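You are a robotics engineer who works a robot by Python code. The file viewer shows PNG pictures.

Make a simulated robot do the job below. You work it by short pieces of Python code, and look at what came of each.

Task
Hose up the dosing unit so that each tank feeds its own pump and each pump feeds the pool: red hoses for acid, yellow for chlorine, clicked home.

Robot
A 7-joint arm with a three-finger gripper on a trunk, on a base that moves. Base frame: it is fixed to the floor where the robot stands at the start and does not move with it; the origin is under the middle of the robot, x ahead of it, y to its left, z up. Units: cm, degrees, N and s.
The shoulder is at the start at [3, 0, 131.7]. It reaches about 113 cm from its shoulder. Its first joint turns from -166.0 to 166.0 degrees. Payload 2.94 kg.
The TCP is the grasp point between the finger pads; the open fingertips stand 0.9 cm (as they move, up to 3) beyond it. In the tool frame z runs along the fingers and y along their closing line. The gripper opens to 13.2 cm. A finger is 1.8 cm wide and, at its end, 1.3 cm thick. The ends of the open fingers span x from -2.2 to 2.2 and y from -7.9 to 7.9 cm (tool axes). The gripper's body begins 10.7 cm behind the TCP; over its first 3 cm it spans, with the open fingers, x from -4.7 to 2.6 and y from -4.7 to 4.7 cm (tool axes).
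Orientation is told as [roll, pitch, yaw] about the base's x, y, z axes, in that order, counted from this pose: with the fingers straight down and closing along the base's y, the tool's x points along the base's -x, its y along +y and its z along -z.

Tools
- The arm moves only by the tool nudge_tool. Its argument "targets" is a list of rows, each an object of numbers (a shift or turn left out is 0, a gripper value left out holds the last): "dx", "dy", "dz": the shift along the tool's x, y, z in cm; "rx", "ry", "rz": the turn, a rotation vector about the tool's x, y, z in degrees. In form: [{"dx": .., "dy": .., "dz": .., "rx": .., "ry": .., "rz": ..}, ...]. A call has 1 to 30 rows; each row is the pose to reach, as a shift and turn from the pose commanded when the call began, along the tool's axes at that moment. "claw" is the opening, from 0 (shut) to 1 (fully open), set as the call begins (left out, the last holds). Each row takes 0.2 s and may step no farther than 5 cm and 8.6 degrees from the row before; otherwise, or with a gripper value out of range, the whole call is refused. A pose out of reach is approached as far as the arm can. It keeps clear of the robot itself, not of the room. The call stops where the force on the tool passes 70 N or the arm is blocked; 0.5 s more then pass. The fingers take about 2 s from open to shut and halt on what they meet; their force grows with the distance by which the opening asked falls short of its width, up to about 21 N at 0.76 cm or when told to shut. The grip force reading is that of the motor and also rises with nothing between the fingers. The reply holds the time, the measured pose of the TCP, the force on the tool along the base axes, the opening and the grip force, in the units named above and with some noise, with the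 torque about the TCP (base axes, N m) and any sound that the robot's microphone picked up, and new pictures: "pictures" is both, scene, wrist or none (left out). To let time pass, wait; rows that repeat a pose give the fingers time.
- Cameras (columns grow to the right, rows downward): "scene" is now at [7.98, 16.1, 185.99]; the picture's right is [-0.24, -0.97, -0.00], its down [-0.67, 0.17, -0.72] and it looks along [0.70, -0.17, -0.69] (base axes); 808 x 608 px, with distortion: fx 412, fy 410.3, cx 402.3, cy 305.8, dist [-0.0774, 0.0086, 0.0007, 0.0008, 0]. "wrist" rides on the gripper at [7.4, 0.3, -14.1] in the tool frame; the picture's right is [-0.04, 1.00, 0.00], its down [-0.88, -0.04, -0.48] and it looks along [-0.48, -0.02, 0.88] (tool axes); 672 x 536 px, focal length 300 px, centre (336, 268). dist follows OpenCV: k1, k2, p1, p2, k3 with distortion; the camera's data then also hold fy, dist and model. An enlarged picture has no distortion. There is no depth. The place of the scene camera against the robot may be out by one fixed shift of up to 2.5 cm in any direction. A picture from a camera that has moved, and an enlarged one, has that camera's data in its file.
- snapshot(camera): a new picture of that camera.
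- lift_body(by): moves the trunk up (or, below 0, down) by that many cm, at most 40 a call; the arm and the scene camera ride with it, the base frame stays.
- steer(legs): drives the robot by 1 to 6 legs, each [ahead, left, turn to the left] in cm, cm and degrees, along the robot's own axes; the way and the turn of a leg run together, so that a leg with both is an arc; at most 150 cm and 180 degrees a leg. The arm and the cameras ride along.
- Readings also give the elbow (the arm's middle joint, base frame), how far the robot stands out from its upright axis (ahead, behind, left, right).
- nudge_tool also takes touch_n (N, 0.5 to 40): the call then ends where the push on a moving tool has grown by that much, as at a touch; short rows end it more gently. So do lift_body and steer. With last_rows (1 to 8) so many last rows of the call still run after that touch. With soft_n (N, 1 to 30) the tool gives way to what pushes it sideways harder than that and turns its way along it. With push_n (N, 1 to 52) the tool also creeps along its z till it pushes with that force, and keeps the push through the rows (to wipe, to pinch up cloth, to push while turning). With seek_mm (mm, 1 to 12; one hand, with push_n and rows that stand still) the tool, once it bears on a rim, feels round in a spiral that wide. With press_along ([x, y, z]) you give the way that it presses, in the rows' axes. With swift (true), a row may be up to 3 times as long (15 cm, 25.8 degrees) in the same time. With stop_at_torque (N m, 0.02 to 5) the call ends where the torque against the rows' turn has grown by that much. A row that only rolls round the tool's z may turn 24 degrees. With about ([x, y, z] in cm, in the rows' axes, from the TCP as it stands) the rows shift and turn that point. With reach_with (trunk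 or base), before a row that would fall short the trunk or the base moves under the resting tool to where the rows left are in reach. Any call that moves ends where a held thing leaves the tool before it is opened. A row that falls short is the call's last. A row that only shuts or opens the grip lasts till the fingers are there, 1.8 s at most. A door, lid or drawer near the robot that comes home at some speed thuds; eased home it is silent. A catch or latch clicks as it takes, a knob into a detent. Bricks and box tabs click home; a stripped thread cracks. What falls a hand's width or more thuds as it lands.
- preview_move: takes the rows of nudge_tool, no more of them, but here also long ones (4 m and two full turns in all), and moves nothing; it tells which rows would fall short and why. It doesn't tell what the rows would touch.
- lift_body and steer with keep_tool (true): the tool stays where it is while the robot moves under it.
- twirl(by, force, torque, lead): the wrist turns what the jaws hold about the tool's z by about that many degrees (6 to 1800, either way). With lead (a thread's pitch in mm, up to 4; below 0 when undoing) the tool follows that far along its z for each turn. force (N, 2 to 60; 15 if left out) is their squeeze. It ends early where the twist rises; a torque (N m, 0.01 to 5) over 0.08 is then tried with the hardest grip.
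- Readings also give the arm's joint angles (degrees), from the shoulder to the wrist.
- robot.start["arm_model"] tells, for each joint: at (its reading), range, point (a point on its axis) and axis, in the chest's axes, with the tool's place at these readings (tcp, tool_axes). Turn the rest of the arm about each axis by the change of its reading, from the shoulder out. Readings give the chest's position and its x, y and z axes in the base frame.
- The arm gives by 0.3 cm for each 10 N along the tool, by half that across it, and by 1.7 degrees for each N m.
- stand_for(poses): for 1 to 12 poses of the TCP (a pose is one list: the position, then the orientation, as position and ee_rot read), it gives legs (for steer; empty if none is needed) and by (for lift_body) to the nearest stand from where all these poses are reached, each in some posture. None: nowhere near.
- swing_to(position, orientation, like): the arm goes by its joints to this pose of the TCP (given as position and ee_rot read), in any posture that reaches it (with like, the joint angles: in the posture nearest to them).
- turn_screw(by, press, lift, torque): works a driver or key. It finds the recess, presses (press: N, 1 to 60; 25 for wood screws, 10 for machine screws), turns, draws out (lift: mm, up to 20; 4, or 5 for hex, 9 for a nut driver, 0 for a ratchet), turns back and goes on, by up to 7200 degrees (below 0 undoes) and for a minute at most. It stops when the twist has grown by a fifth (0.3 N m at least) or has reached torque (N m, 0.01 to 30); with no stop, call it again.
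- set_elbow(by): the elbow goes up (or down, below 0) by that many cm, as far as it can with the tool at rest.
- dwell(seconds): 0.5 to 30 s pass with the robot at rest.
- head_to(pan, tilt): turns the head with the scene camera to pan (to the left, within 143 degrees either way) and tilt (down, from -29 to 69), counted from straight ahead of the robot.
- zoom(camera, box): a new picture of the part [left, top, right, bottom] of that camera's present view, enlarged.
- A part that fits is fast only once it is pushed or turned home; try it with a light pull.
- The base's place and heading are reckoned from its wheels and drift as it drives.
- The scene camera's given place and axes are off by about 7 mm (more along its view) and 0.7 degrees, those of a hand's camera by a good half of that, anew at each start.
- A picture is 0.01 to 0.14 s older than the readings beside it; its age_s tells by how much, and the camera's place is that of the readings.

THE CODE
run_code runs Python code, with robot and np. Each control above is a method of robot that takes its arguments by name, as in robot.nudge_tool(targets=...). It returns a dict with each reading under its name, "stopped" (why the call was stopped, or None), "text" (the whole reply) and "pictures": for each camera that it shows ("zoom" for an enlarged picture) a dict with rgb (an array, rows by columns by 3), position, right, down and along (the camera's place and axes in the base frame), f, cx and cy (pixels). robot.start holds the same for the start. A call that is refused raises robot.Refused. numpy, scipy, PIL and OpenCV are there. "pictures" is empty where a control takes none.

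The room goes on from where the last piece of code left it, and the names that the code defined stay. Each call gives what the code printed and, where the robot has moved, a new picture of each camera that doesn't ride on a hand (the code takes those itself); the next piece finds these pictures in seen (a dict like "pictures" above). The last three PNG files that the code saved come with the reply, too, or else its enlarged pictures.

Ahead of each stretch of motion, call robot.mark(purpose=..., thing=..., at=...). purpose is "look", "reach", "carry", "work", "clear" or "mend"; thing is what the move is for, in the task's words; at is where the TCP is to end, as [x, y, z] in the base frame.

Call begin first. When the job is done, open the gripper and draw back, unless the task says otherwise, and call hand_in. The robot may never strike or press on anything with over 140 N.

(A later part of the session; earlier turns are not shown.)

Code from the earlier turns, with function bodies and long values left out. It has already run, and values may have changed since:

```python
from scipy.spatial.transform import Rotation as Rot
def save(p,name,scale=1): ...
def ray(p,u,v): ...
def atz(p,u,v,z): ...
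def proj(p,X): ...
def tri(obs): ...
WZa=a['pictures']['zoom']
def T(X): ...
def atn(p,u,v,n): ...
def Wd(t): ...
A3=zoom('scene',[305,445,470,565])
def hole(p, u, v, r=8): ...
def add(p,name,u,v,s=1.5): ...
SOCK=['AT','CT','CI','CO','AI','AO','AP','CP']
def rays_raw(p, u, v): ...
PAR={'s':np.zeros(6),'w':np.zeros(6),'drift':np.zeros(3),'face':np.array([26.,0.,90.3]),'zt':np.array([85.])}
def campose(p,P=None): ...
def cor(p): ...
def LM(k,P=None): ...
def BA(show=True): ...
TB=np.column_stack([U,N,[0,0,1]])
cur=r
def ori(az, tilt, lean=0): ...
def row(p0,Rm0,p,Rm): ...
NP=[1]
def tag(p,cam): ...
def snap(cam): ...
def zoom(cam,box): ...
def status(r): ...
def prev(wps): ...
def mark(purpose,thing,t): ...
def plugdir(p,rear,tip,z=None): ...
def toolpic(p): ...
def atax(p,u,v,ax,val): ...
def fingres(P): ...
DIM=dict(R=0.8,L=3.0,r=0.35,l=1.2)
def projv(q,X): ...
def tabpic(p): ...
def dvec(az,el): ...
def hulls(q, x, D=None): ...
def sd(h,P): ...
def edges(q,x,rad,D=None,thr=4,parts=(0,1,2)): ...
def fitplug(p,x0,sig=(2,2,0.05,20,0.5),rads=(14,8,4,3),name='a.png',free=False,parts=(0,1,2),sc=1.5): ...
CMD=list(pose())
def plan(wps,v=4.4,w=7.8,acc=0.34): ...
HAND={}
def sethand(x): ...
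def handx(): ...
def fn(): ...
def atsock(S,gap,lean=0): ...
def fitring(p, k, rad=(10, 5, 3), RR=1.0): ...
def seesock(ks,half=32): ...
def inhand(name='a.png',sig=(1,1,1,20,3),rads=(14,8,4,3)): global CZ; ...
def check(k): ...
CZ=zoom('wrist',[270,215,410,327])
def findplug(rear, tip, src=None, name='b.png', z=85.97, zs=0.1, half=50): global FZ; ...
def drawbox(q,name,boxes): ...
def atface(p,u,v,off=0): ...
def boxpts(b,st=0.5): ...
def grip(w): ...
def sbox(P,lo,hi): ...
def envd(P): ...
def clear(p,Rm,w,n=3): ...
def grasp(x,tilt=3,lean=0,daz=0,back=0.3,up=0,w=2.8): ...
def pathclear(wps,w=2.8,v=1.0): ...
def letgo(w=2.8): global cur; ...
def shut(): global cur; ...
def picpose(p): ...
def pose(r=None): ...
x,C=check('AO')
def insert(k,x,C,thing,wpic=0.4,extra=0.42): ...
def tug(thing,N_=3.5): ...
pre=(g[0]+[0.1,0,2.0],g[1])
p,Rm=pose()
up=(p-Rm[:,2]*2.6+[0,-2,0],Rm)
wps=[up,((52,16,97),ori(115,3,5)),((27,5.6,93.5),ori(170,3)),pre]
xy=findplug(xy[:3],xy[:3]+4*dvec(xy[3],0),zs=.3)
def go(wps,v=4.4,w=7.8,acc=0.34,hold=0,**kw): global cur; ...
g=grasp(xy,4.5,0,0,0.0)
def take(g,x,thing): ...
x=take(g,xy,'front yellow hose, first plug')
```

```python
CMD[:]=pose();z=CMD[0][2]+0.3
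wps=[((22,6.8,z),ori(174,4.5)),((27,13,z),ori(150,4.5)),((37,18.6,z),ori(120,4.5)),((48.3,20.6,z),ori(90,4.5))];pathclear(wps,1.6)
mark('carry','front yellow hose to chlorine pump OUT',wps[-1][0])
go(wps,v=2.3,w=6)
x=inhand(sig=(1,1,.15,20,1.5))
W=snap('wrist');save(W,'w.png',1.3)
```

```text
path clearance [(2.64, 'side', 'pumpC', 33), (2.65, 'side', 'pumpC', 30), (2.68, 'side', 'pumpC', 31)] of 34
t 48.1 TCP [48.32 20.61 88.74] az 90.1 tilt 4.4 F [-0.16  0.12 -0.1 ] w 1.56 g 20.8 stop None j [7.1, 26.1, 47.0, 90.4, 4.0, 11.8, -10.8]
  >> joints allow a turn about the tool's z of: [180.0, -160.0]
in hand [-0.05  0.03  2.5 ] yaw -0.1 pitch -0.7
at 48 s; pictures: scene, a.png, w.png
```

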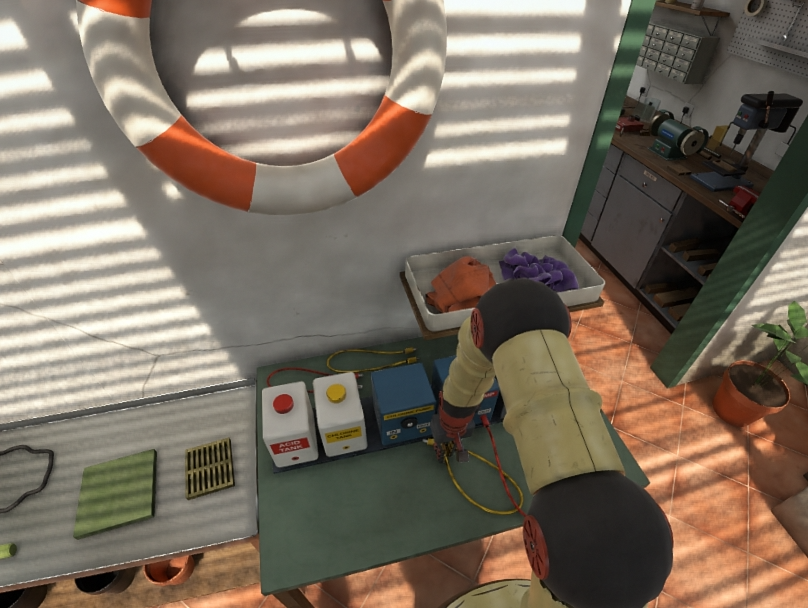

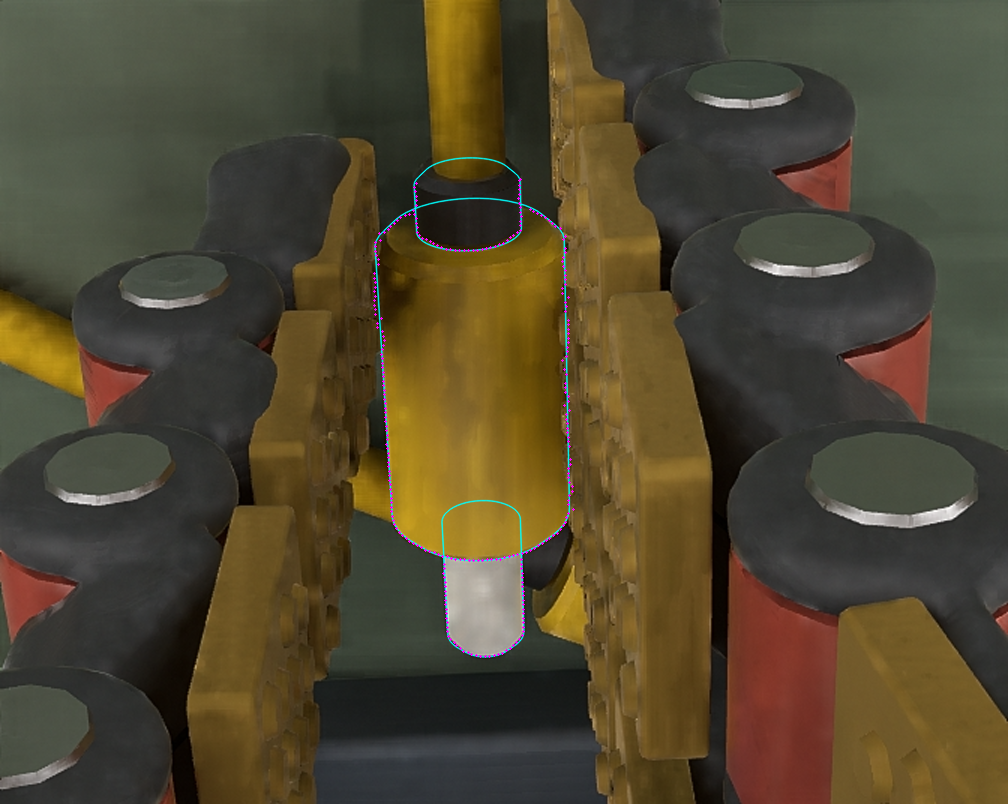

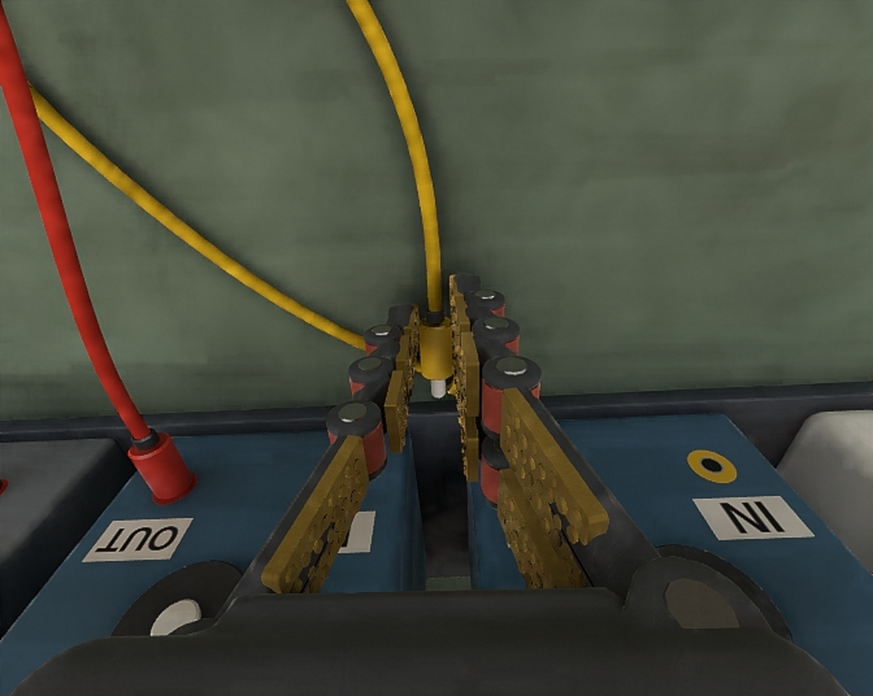

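```python
F1=zoom('scene',[400,395,560,535]);save(F1,'a.png',1.3)
F2=zoom('wrist',[0,0,200,160]);save(F2,'b.png')
```

```text
at 48 s; pictures: a.png, b.png
```

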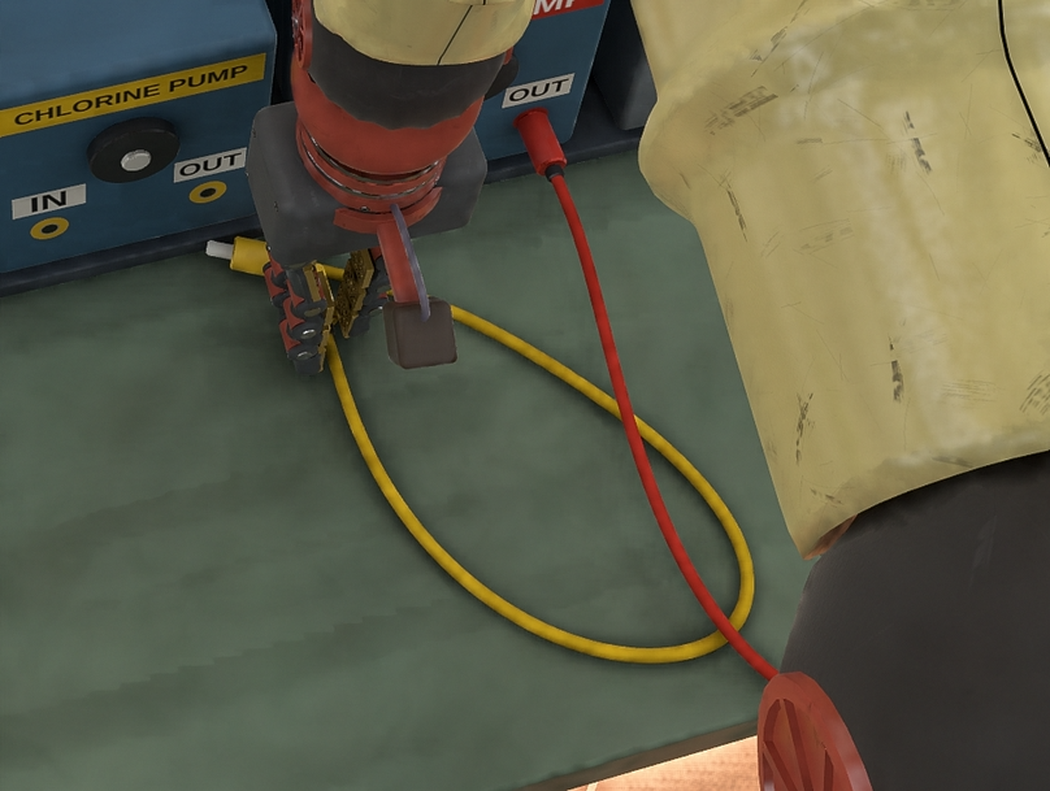

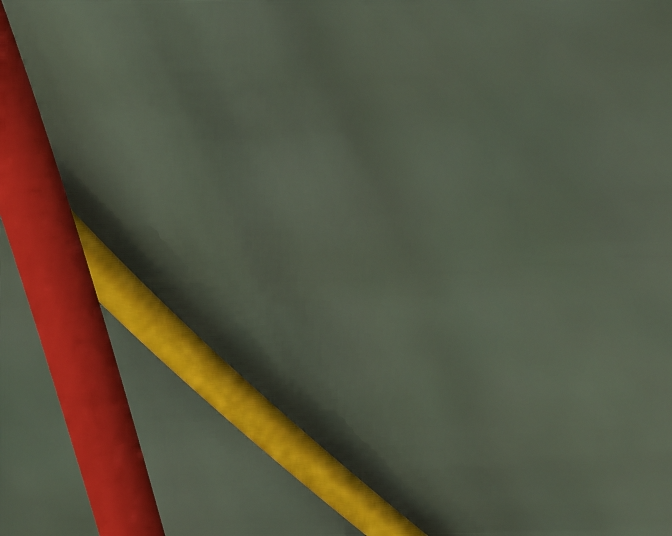

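```python
e=((48.3,20.0,92.5),ori(86,2))
mark('carry','front yellow hose to chlorine pump OUT',e[0])
go([e],v=1.8)
F1=zoom('scene',[400,395,560,535]);save(F1,'a.png',1.3)
W=snap('wrist');save(W,'w.png',1.3)
```

```text
t 49.5 TCP [48.3  19.97 92.5 ] az 86.0 tilt 2.0 F [-0.42  0.44 -0.1 ] w 1.56 g 20.4 stop None j [6.7, 22.6, 44.7, 93.1, 0.3, 17.3, -2.6]
  >> joints allow a turn about the tool's z of: [170.0, -170.0]
at 50 s; pictures: scene, a.png, w.png
```

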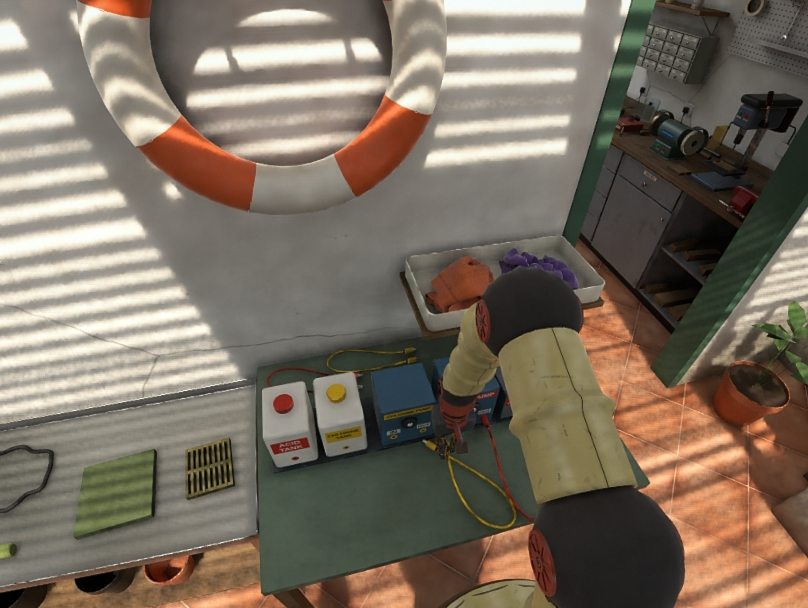

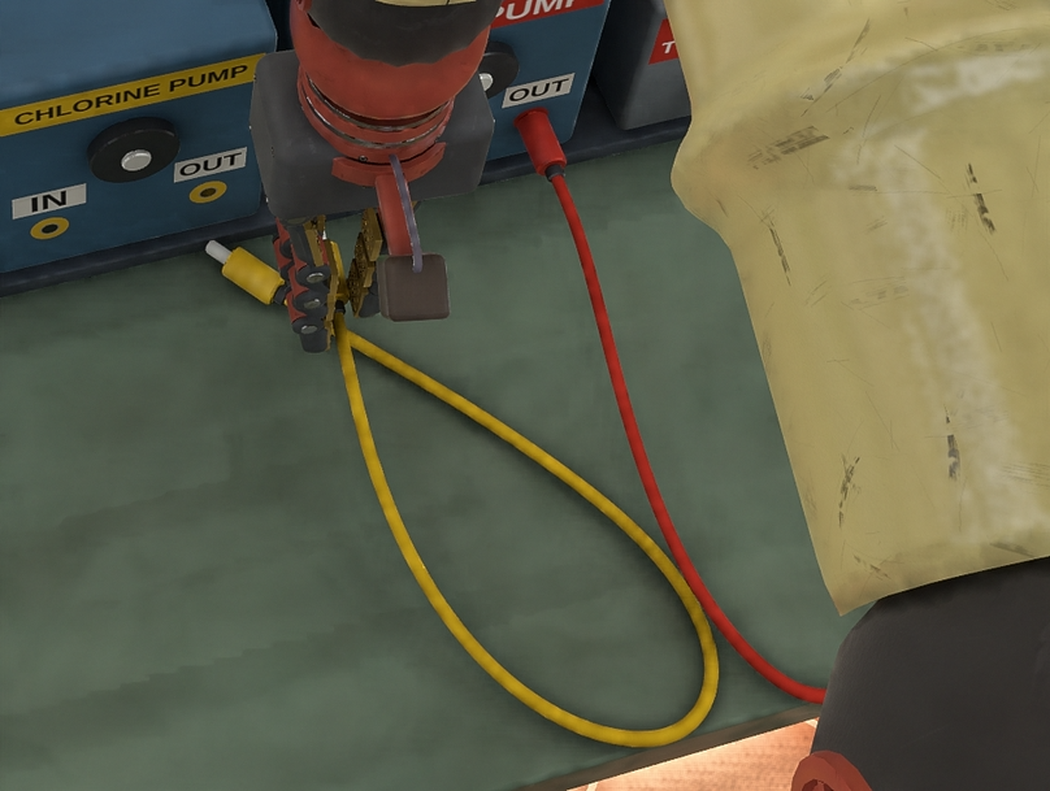

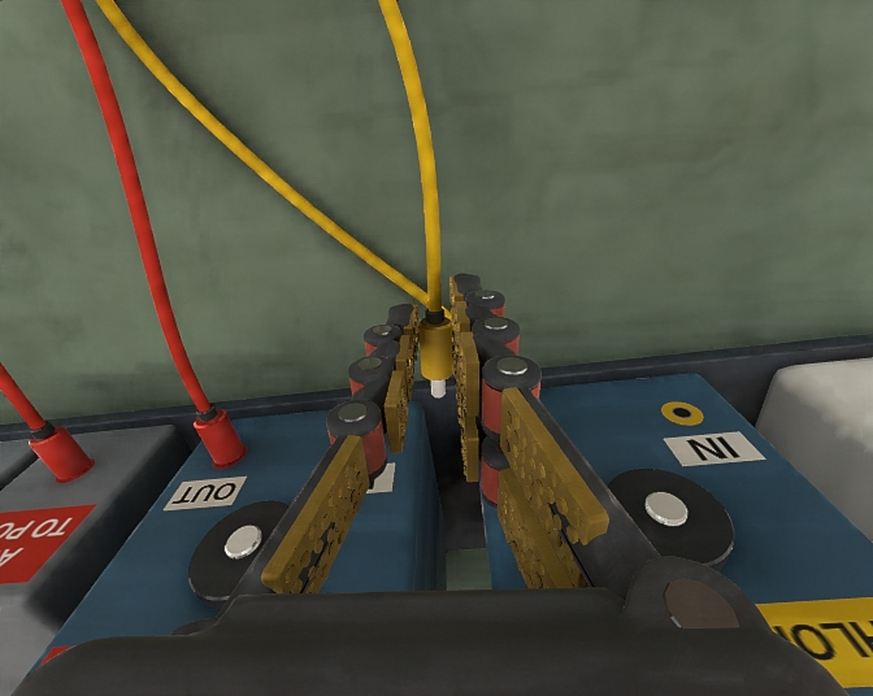

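```python
e=((55,16.5,92.5),ori(62,2))
mark('mend','free end of the front yellow hose, out from under the socket',e[0])
go([e],v=2.2,w=6)
F1=zoom('scene',[400,395,560,555]);save(F1,'a.png',1.3)
W=snap('wrist');save(W,'w.png',1.3)
```

```text
t 51.2 TCP [54.67 16.43 92.5 ] az 62.0 tilt 2.0 F [-0.38  0.66 -0.4 ] w 1.56 g 21.1 stop None j [14.7, 20.3, 46.1, 96.0, -2.3, 15.5, 15.9]
  >> joints allow a turn about the tool's z of: [150.0, -180.0]
at 51 s; pictures: scene, a.png, w.png
```

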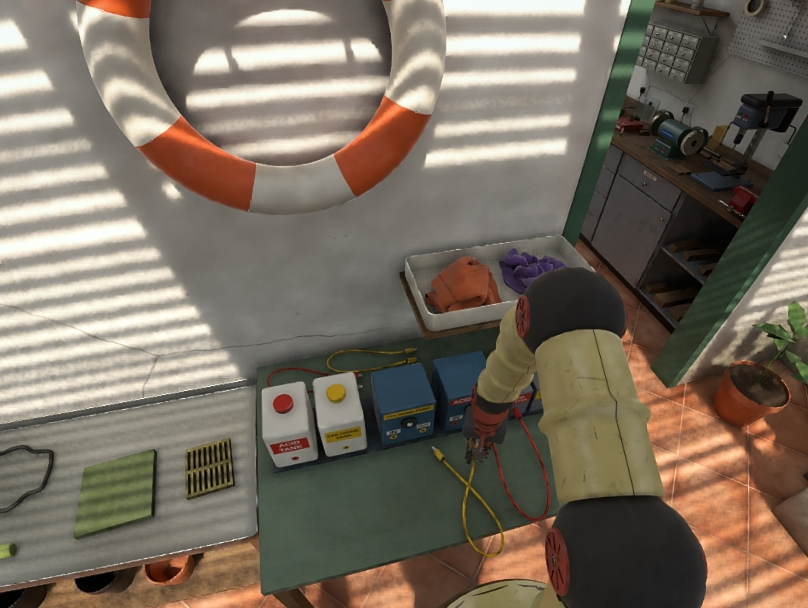

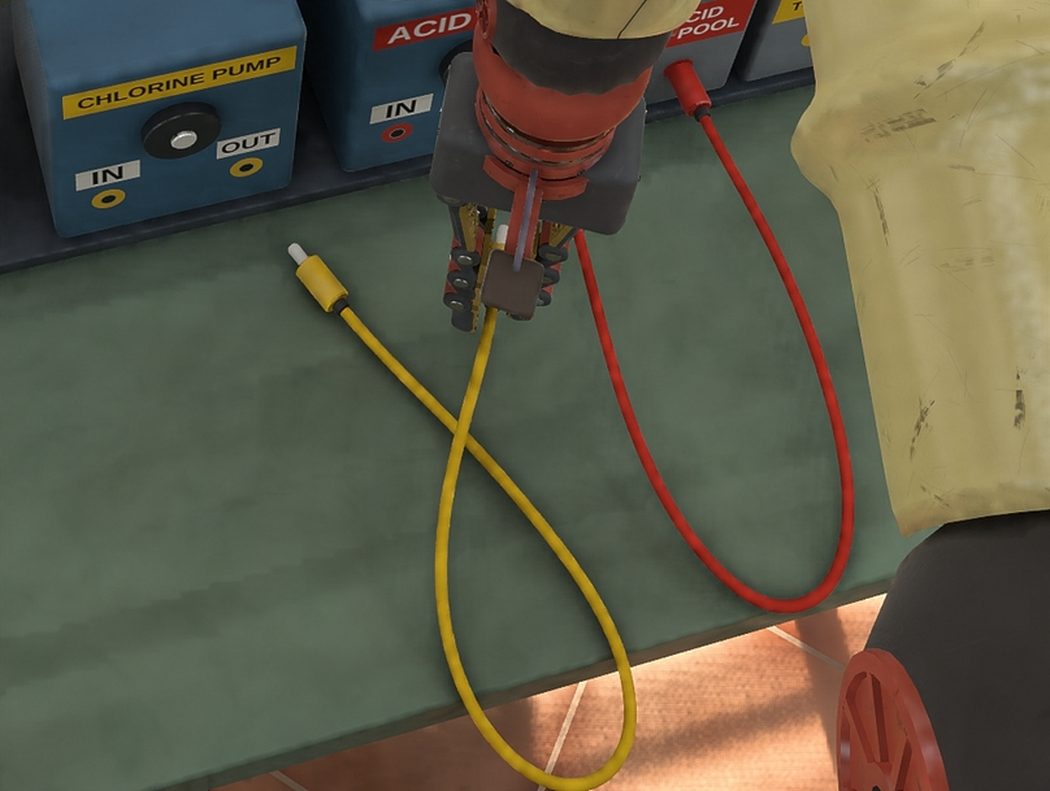

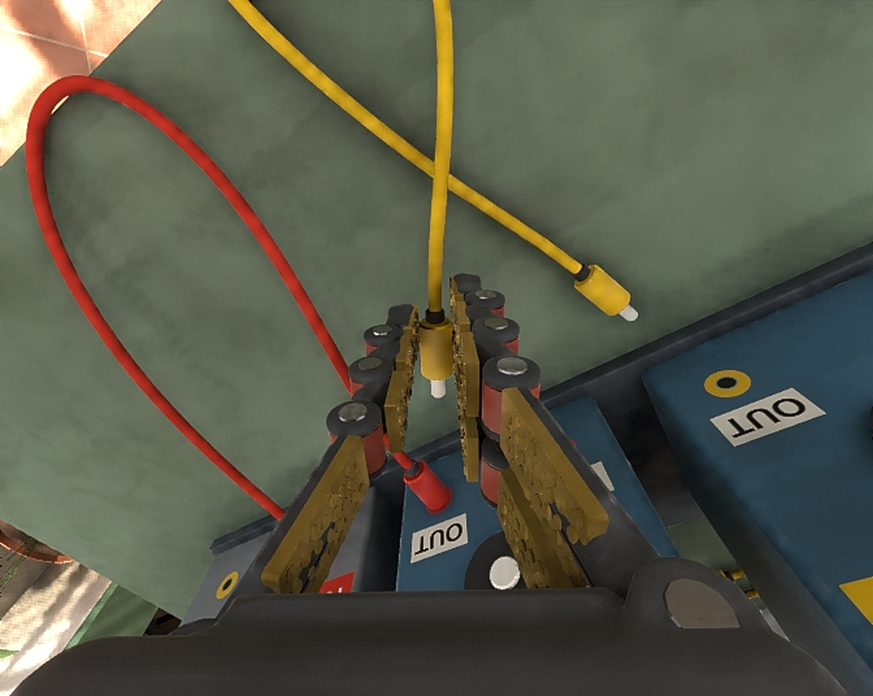

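```python
xf=findplug((588/1.3,277/1.3),(633/1.3,316/1.3),W,name=None)
e=((41.8,20.3,91.0),ori(97,4))
mark('mend','free end of the front yellow hose, out from under the socket',e[0])
go([((46,18.8,92.4),ori(86,3)),e],v=2.8,w=7)
F1=zoom('scene',[390,395,550,555]);save(F1,'a.png',1.3)
W=snap('wrist');save(W,'w.png',1.3)
```

```text
plug [ 47.38  19.94  85.93 112.74  -0.55]
t 53.8 TCP [41.92 20.44 91.08] az 96.9 tilt 4.1 F [ 0.2 -0.4 -0.6] w 1.56 g 20.7 stop None j [-0.2, 23.4, 46.1, 92.9, 2.4, 13.3, -8.6]
  >> joints allow a turn about the tool's z of: [180.0, -160.0]
at 54 s; pictures: scene, a.png, w.png
```

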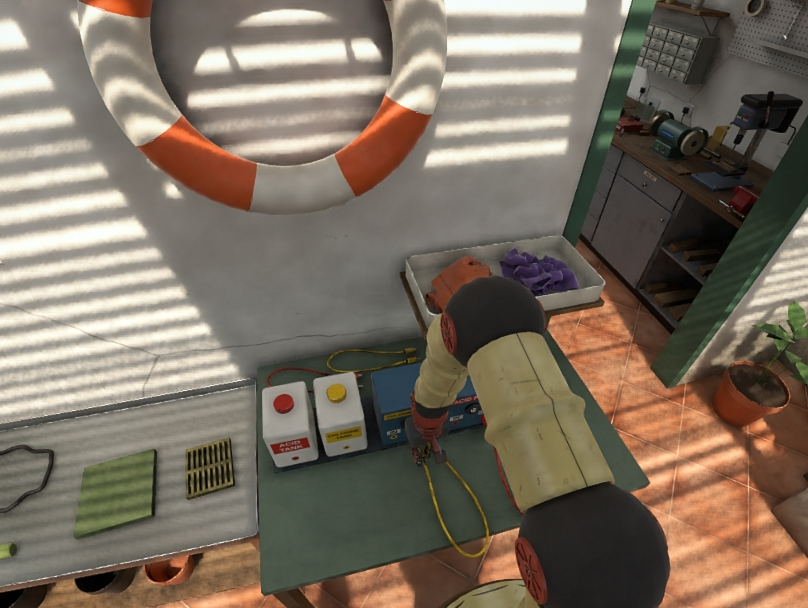

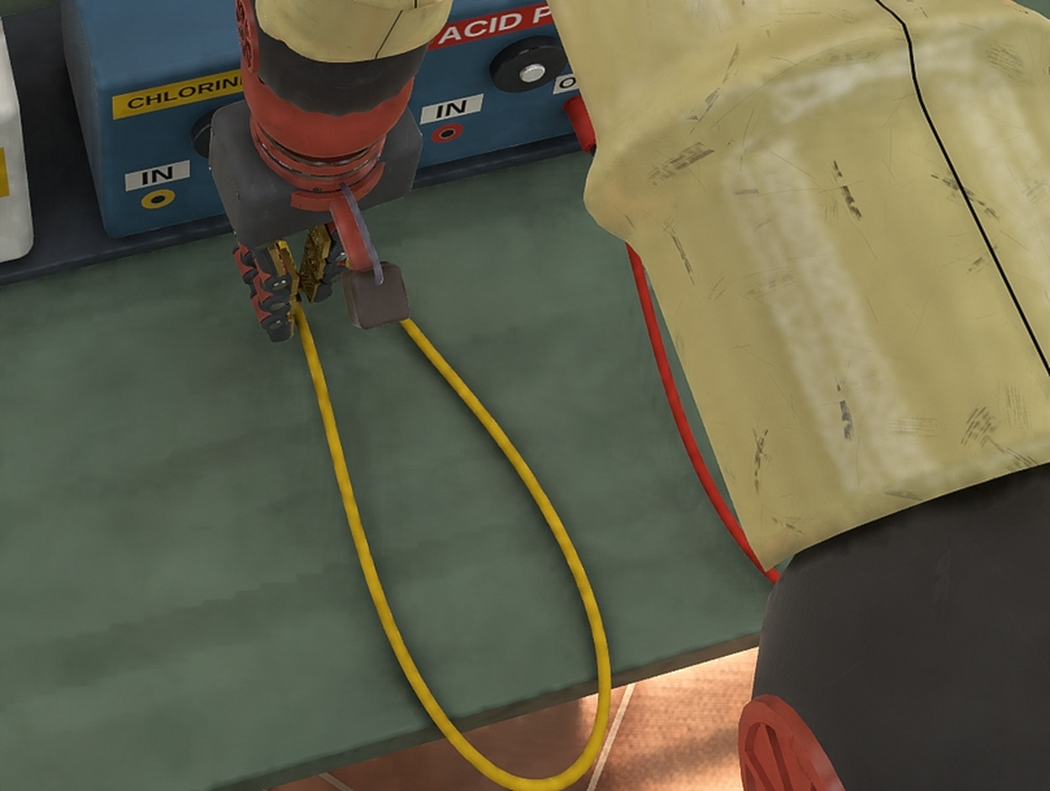

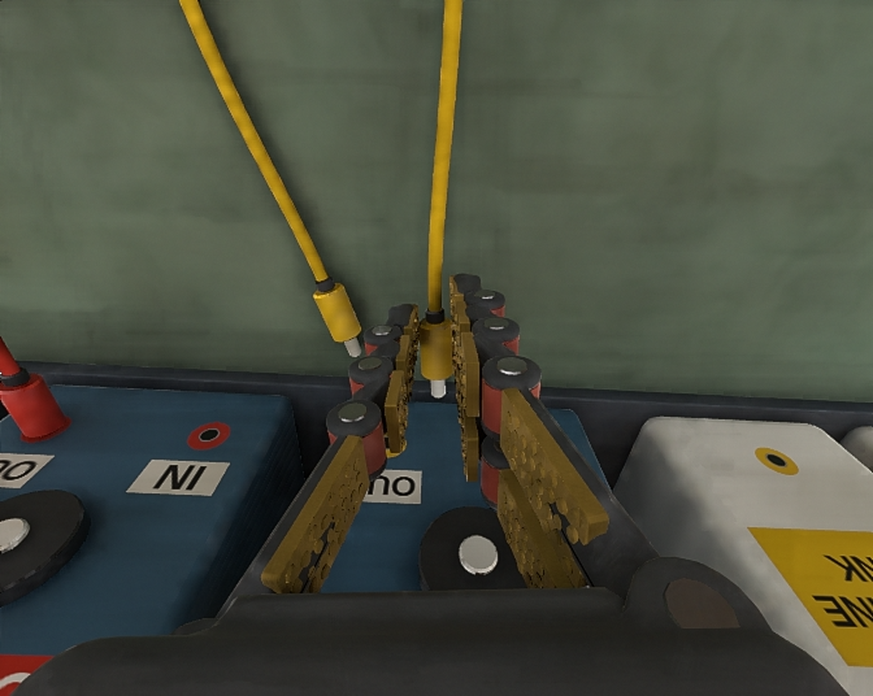

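```python
xf=findplug((328/1.3,293/1.3),(355/1.3,353/1.3),W,name=None)
so=seesock(['AI','CT']);BA(False);print(PAR['face'],PAR['w'],[LM(k)[0].round(2) for k in SOCK])
x=inhand(None,sig=(1,1,.15,20,1.5))
n0=min(xf[1]+1.4,21.5);z=88.65
wps=[((42.2,n0,z+0.3),ori(98,4)),((44,n0+0.1,z),ori(98,4)),((50.0,min(n0+0.6,21.9),z),ori(92,4))]
pathclear(wps,1.6)
mark('mend','free end of the front yellow hose, out from under the socket',wps[-1][0])
go(wps,v=1.3,w=6)
W=snap('wrist');save(W,'w.png',1.3)
```

```text
plug [ 47.42  20.59  86.1  109.35  -0.44]
AI [52.71 27.13 90.37] r 0.942 120
CT [23.48 26.51 90.41] r 0.938 120
[26.96  1.1  90.16] [ 0.11 -0.    0.04  0.4  -0.11 -0.23] [np.float64(10.28), np.float64(23.28), np.float64(35.79), np.float64(43.79), np.float64(52.81), np.float64(60.82), np.float64(70.33), np.float64(79.32)]
in hand [0.07 0.04 2.59] yaw -0.3 pitch -0.6
path clearance [(1.26, 'side', 'pumpA', 9), (1.28, 'side', 'pumpA', 10), (1.29, 'side', 'pumpC', 5)] of 11
t 57.0 TCP [49.99 21.89 88.48] az 91.9 tilt 4.1 F [-1.   0.5  0.5] w 1.56 g 20.9 stop None j [8.7, 28.0, 45.7, 88.4, 2.9, 13.5, -13.2]
  >> joints allow a turn about the tool's z of: [180.0, -160.0]
at 57 s; pictures: scene, w.png
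```

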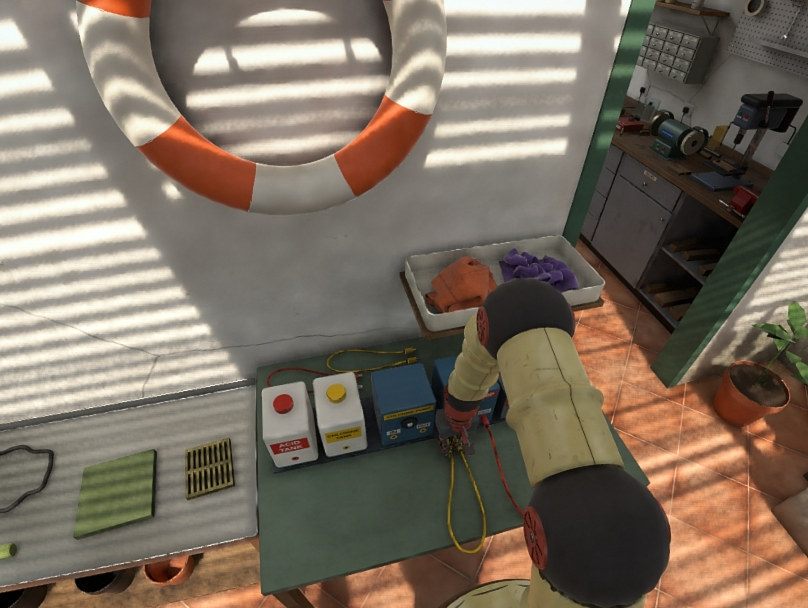

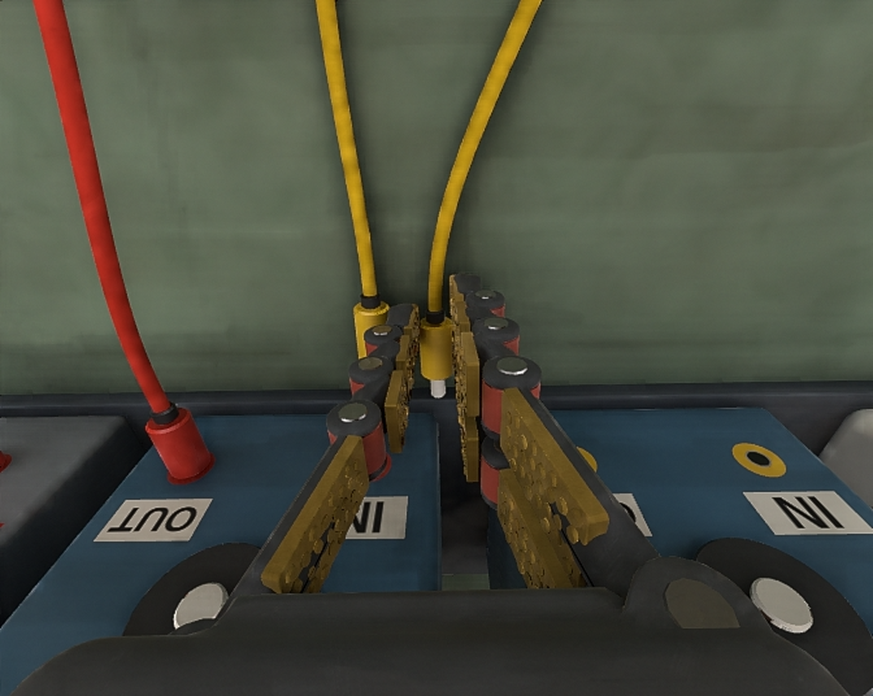

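```python
def inhand(name='a.png',sig=(1,1,.15,20,1.5),rads=(14,8,4,3)):
    global CZ
    CZ=zoom('wrist',[270,215,410,327]);CZ['id']='none';x=fitplug(CZ,handx(),sig=sig,name=name,rads=rads);sethand(x);return x
x=inhand()
d0=HAND['d'].copy()
for pitch in (-0.5,1.0,2.0):
    HAND['d']=np.array([-np.cos(np.radians(pitch)),d0[1],np.sin(np.radians(pitch))])
    for lean in (14,17,19,21): g=atsock('CO',-1.3,lean);print(pitch,lean,g[0],clear(*g,1.6,4))
HAND['d']=d0
```

```text
in hand [-0.02  0.04  2.52] yaw -0.4 pitch -0.7
-0.5 14 [44.5  24.11 92.59] [(0.13, 'body', 'pumpA'), (0.38, 'body', 'pumpC'), (0.47, 'front', 'pumpC'), (0.5, 'front', 'headC')]
-0.5 17 [44.62 24.12 92.55] [(0.13, 'body', 'pumpA'), (0.42, 'body', 'pumpC'), (0.47, 'front', 'pumpC'), (0.63, 'side', 'pumpA')]
-0.5 19 [44.71 24.12 92.53] [(0.12, 'body', 'pumpA'), (0.34, 'side', 'pumpA'), (0.44, 'body', 'pumpC'), (0.46, 'front', 'pumpC')]
-0.5 21 [44.79 24.12 92.5 ] [(0.12, 'body', 'pumpA'), (0.12, 'side', 'pumpA'), (0.46, 'body', 'pumpC'), (0.46, 'front', 'pumpC')]
1.0 14 [44.5  24.05 92.59] [(0.48, 'body', 'pumpA'), (0.5, 'front', 'headC'), (0.6, 'front', 'pumpC'), (0.65, 'body', 'pumpC')]
1.0 17 [44.63 24.05 92.55] [(0.48, 'body', 'pumpA'), (0.6, 'front', 'pumpC'), (0.68, 'body', 'pumpC'), (0.69, 'side', 'pumpA')]
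1.0 19 [44.71 24.05 92.53] [(0.42, 'side', 'pumpA'), (0.48, 'body', 'pumpA'), (0.6, 'front', 'pumpC'), (0.69, 'body', 'pumpC')]
1.0 21 [44.79 24.05 92.49] [(0.2, 'side', 'pumpA'), (0.48, 'body', 'pumpA'), (0.6, 'front', 'pumpC'), (0.71, 'body', 'pumpC')]
2.0 14 [44.5  24.   92.59] [(0.5, 'front', 'headC'), (0.64, 'front', 'pumpC'), (0.71, 'body', 'pumpA'), (0.87, 'body', 'pumpC')]
2.0 17 [44.63 24.01 92.55] [(0.64, 'front', 'pumpC'), (0.71, 'body', 'pumpA'), (0.74, 'side', 'pumpA'), (0.75, 'front', 'headC')]
2.0 19 [44.71 24.01 92.52] [(0.49, 'side', 'pumpA'), (0.64, 'front', 'pumpC'), (0.71, 'body', 'pumpA'), (0.9, 'body', 'pumpC')]
2.0 21 [44.79 24.01 92.49] [(0.26, 'side', 'pumpA'), (0.64, 'front', 'pumpC'), (0.71, 'body', 'pumpA'), (0.92, 'body', 'pumpC')]
at 57 s; pictures: a.png
```

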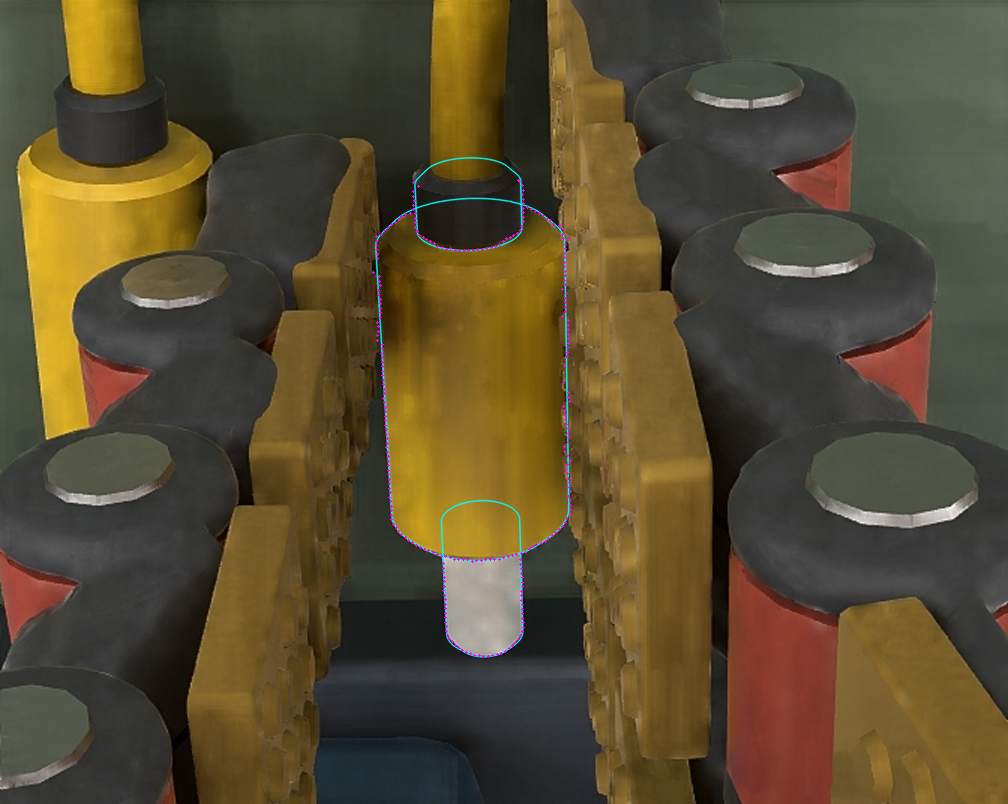

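```python
HAND['d']=np.array([-np.cos(np.radians(1.2)),d0[1],np.sin(np.radians(1.2))])
e=atsock('CO',0.35,15);m=atsock('CO',1.2,12);HAND['d']=d0
e=(e[0]-[0,0,0.12],e[1])
wps=[((48.8,21.7,90),ori(92,4,2)),(m[0]+[0.8,0,-0.1],m[1]),e];pathclear(wps,1.6)
mark('carry','front yellow hose to chlorine pump OUT',e[0])
go(wps,v=1.8,w=5)
x,C=check('CO')
W=snap('wrist');save(W,'w.png',1.3)
```

```text
path clearance [(1.06, 'side', 'pumpA', 7), (1.36, 'side', 'pumpA', 3), (1.4, 'side', 'pumpA', 0)] of 8
t 58.8 TCP [44.74 22.47 92.53] az 91.3 tilt 1.5 F [-0.92 -0.06  0.  ] w 1.56 g 21.4 stop None j [10.1, 24.0, 48.3, 84.1, 32.8, 28.8, -40.9]
  >> joints allow a turn about the tool's z of: [220.0, -140.0]
in hand [-0.03  0.04  2.54] yaw -0.3 pitch -0.9
plug [44.04 22.55 90.09 90.79  2.26] sock [44.02 26.96 90.15] r 0.952 n 104 model [43.79 26.96 90.16]
tip-sock: side -0.04 depth -0.26 up 0.10
at 59 s; pictures: scene, a.png, w.png
```

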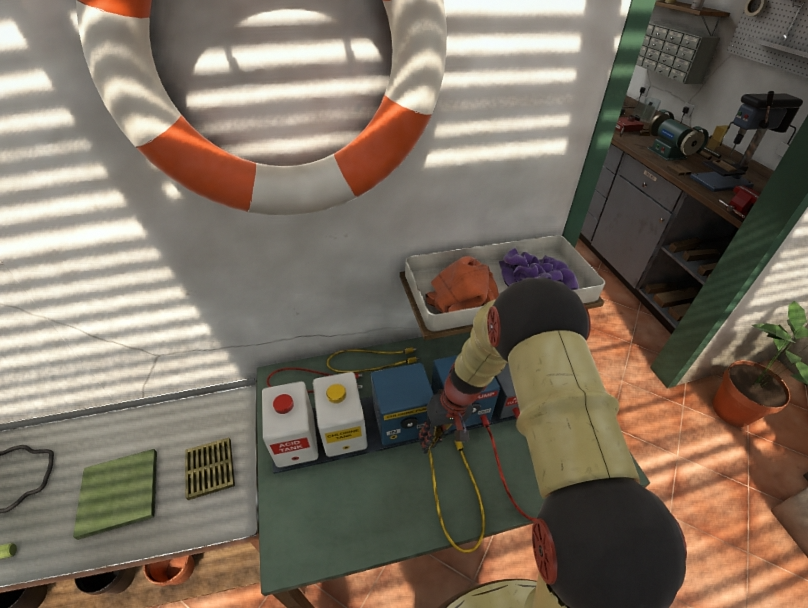

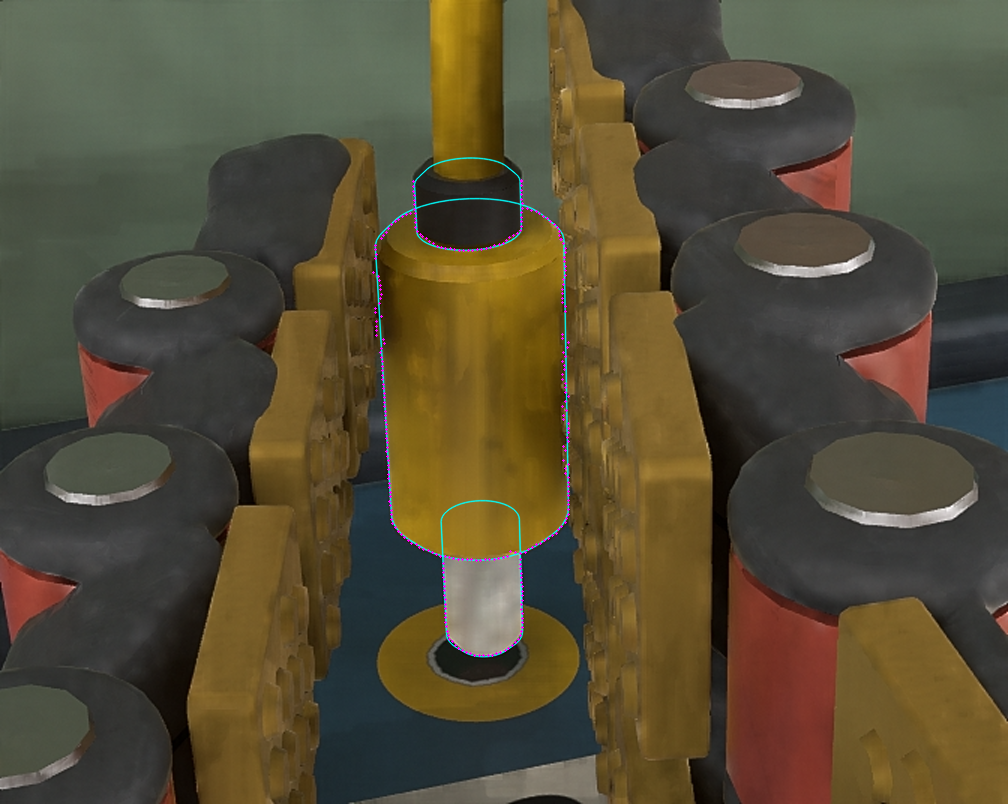

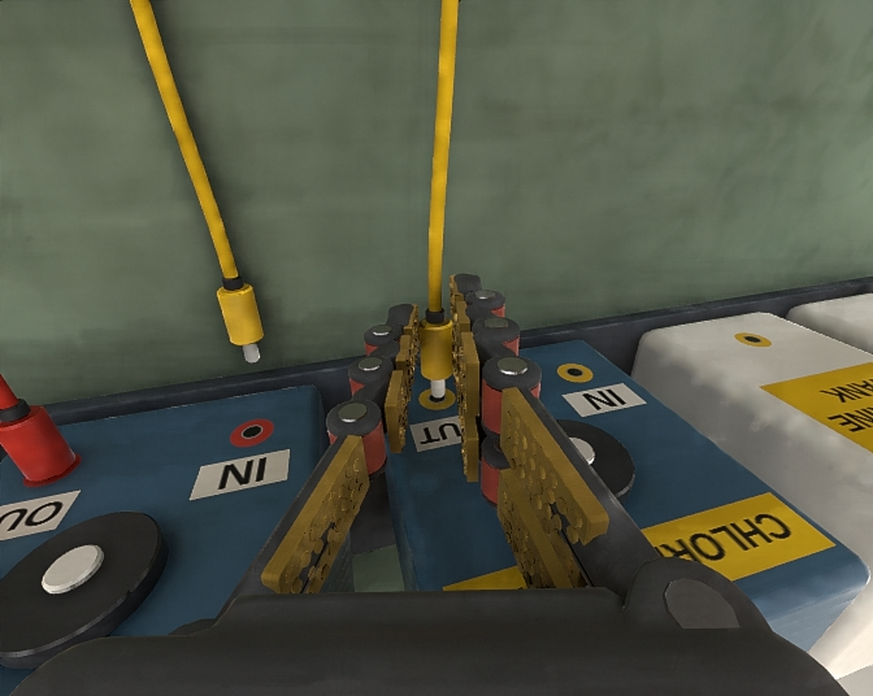

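```python
def tug(thing,N_=4):
    F=TB.T@np.array(cur['contact_force']);n=fn();end=CMD[0]-n*(N_-F@n)/22-np.array([0,0,0.04])
    mark('work',thing,end);p0=pose()[0]
    go([(end,CMD[1])],v=0.16,acc=1);print('moved',(pose()[0]-p0)@n)
    save(zoom('wrist',[270,215,410,327]),'b.png')
xf=findplug((236/1.3,292/1.3),(253/1.3,357/1.3),W,name=None)
if insert('CO',x,C,'front yellow hose into chlorine pump OUT'): tug('light pull on the yellow plug in chlorine pump OUT')
xf=findplug(xf[:3],xf[:3]+4*dvec(xf[3],0),name='c.png')
```

```text
plug [53.11 21.42 86.01 89.18 -0.6 ]
gap 0.2531838972819075 corr [ 0.05  0.   -0.1 ]
t 61.2 TCP [44.69 23.67 92.62] az 91.4 tilt 0.8 F [  1.68 -12.83   2.8 ] w 1.56 g 20.8 stop None j [9.8, 26.3, 46.5, 82.2, 30.7, 30.5, -38.4]
  >> joints allow a turn about the tool's z of: [210.0, -140.0]
plug [53.14 21.64 86.11 86.69 -0.75]
at 61 s; pictures: scene, a.png, c.png
```

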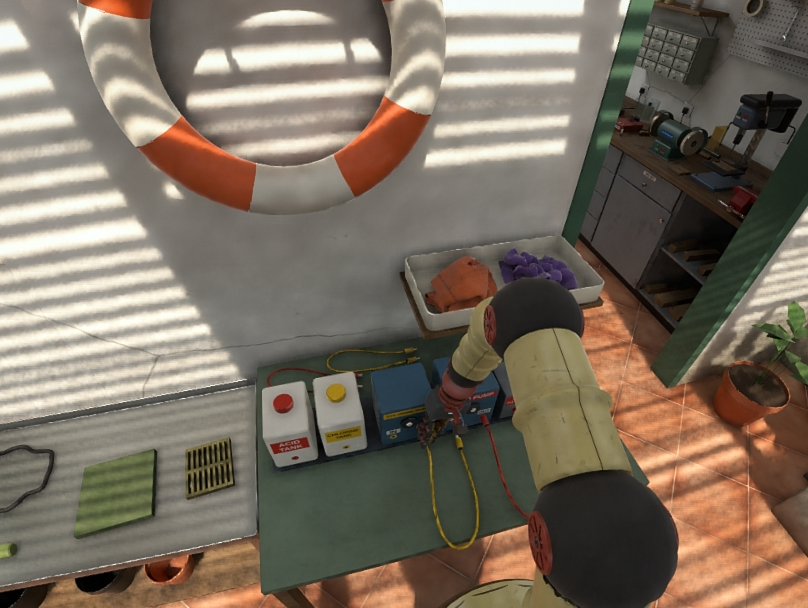

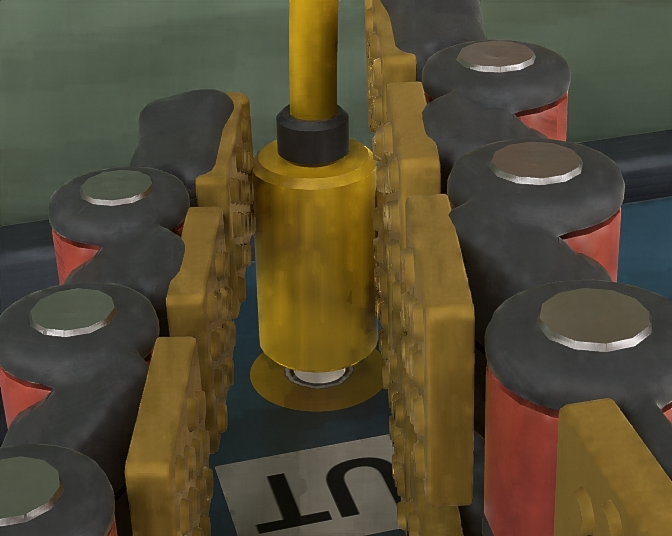

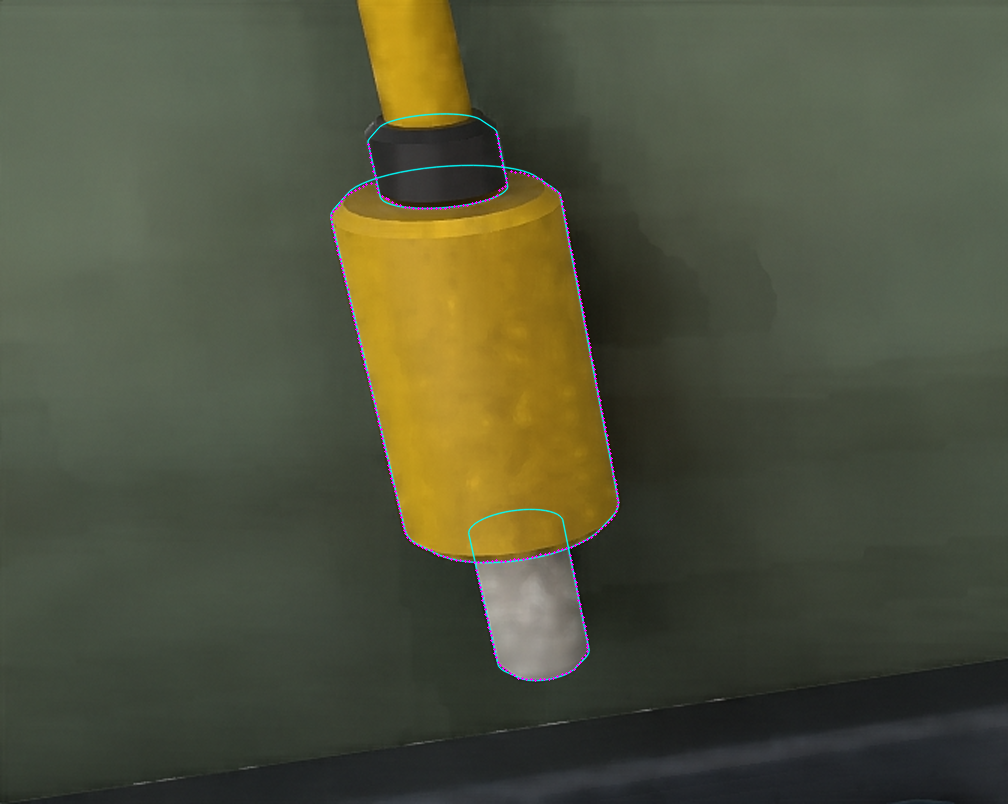

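```python
tq=TB.T@np.array(cur['ft_torque']);print(tq)
if -0.5<tq[0]<0:
    end=CMD[0]+fn()*0.4
    mark('work','front yellow hose into chlorine pump OUT',end)
    go([(end,CMD[1])],v=0.14,acc=1,touch_n=10)
    save(zoom('wrist',[270,215,410,327]),'a.png')
    if 'snap' in cur['text']: tug('light pull on the yellow plug in chlorine pump OUT')
```

```text
[-0.19 -0.02  0.04]
t 62.2 TCP [44.6  24.15 92.43] az 91.6 tilt 0.9 F [ -0.89 -10.42   3.5 ] w 1.56 g 20.8 stop None j [9.8, 26.9, 46.2, 81.6, 30.5, 30.9, -38.2]
  >> joints allow a turn about the tool's z of: [210.0, -140.0]
  >> heard: snap
t 63.5 TCP [44.49 24.08 92.37] az 91.4 tilt 1.4 F [-1.26  0.31 -1.9 ] w 1.56 g 20.5 stop None j [9.9, 26.0, 46.9, 82.2, 31.5, 30.0, -39.2]
  >> joints allow a turn about the tool's z of: [220.0, -140.0]
moved -0.0673197839180183
at 64 s; pictures: scene, a.png, b.png
```

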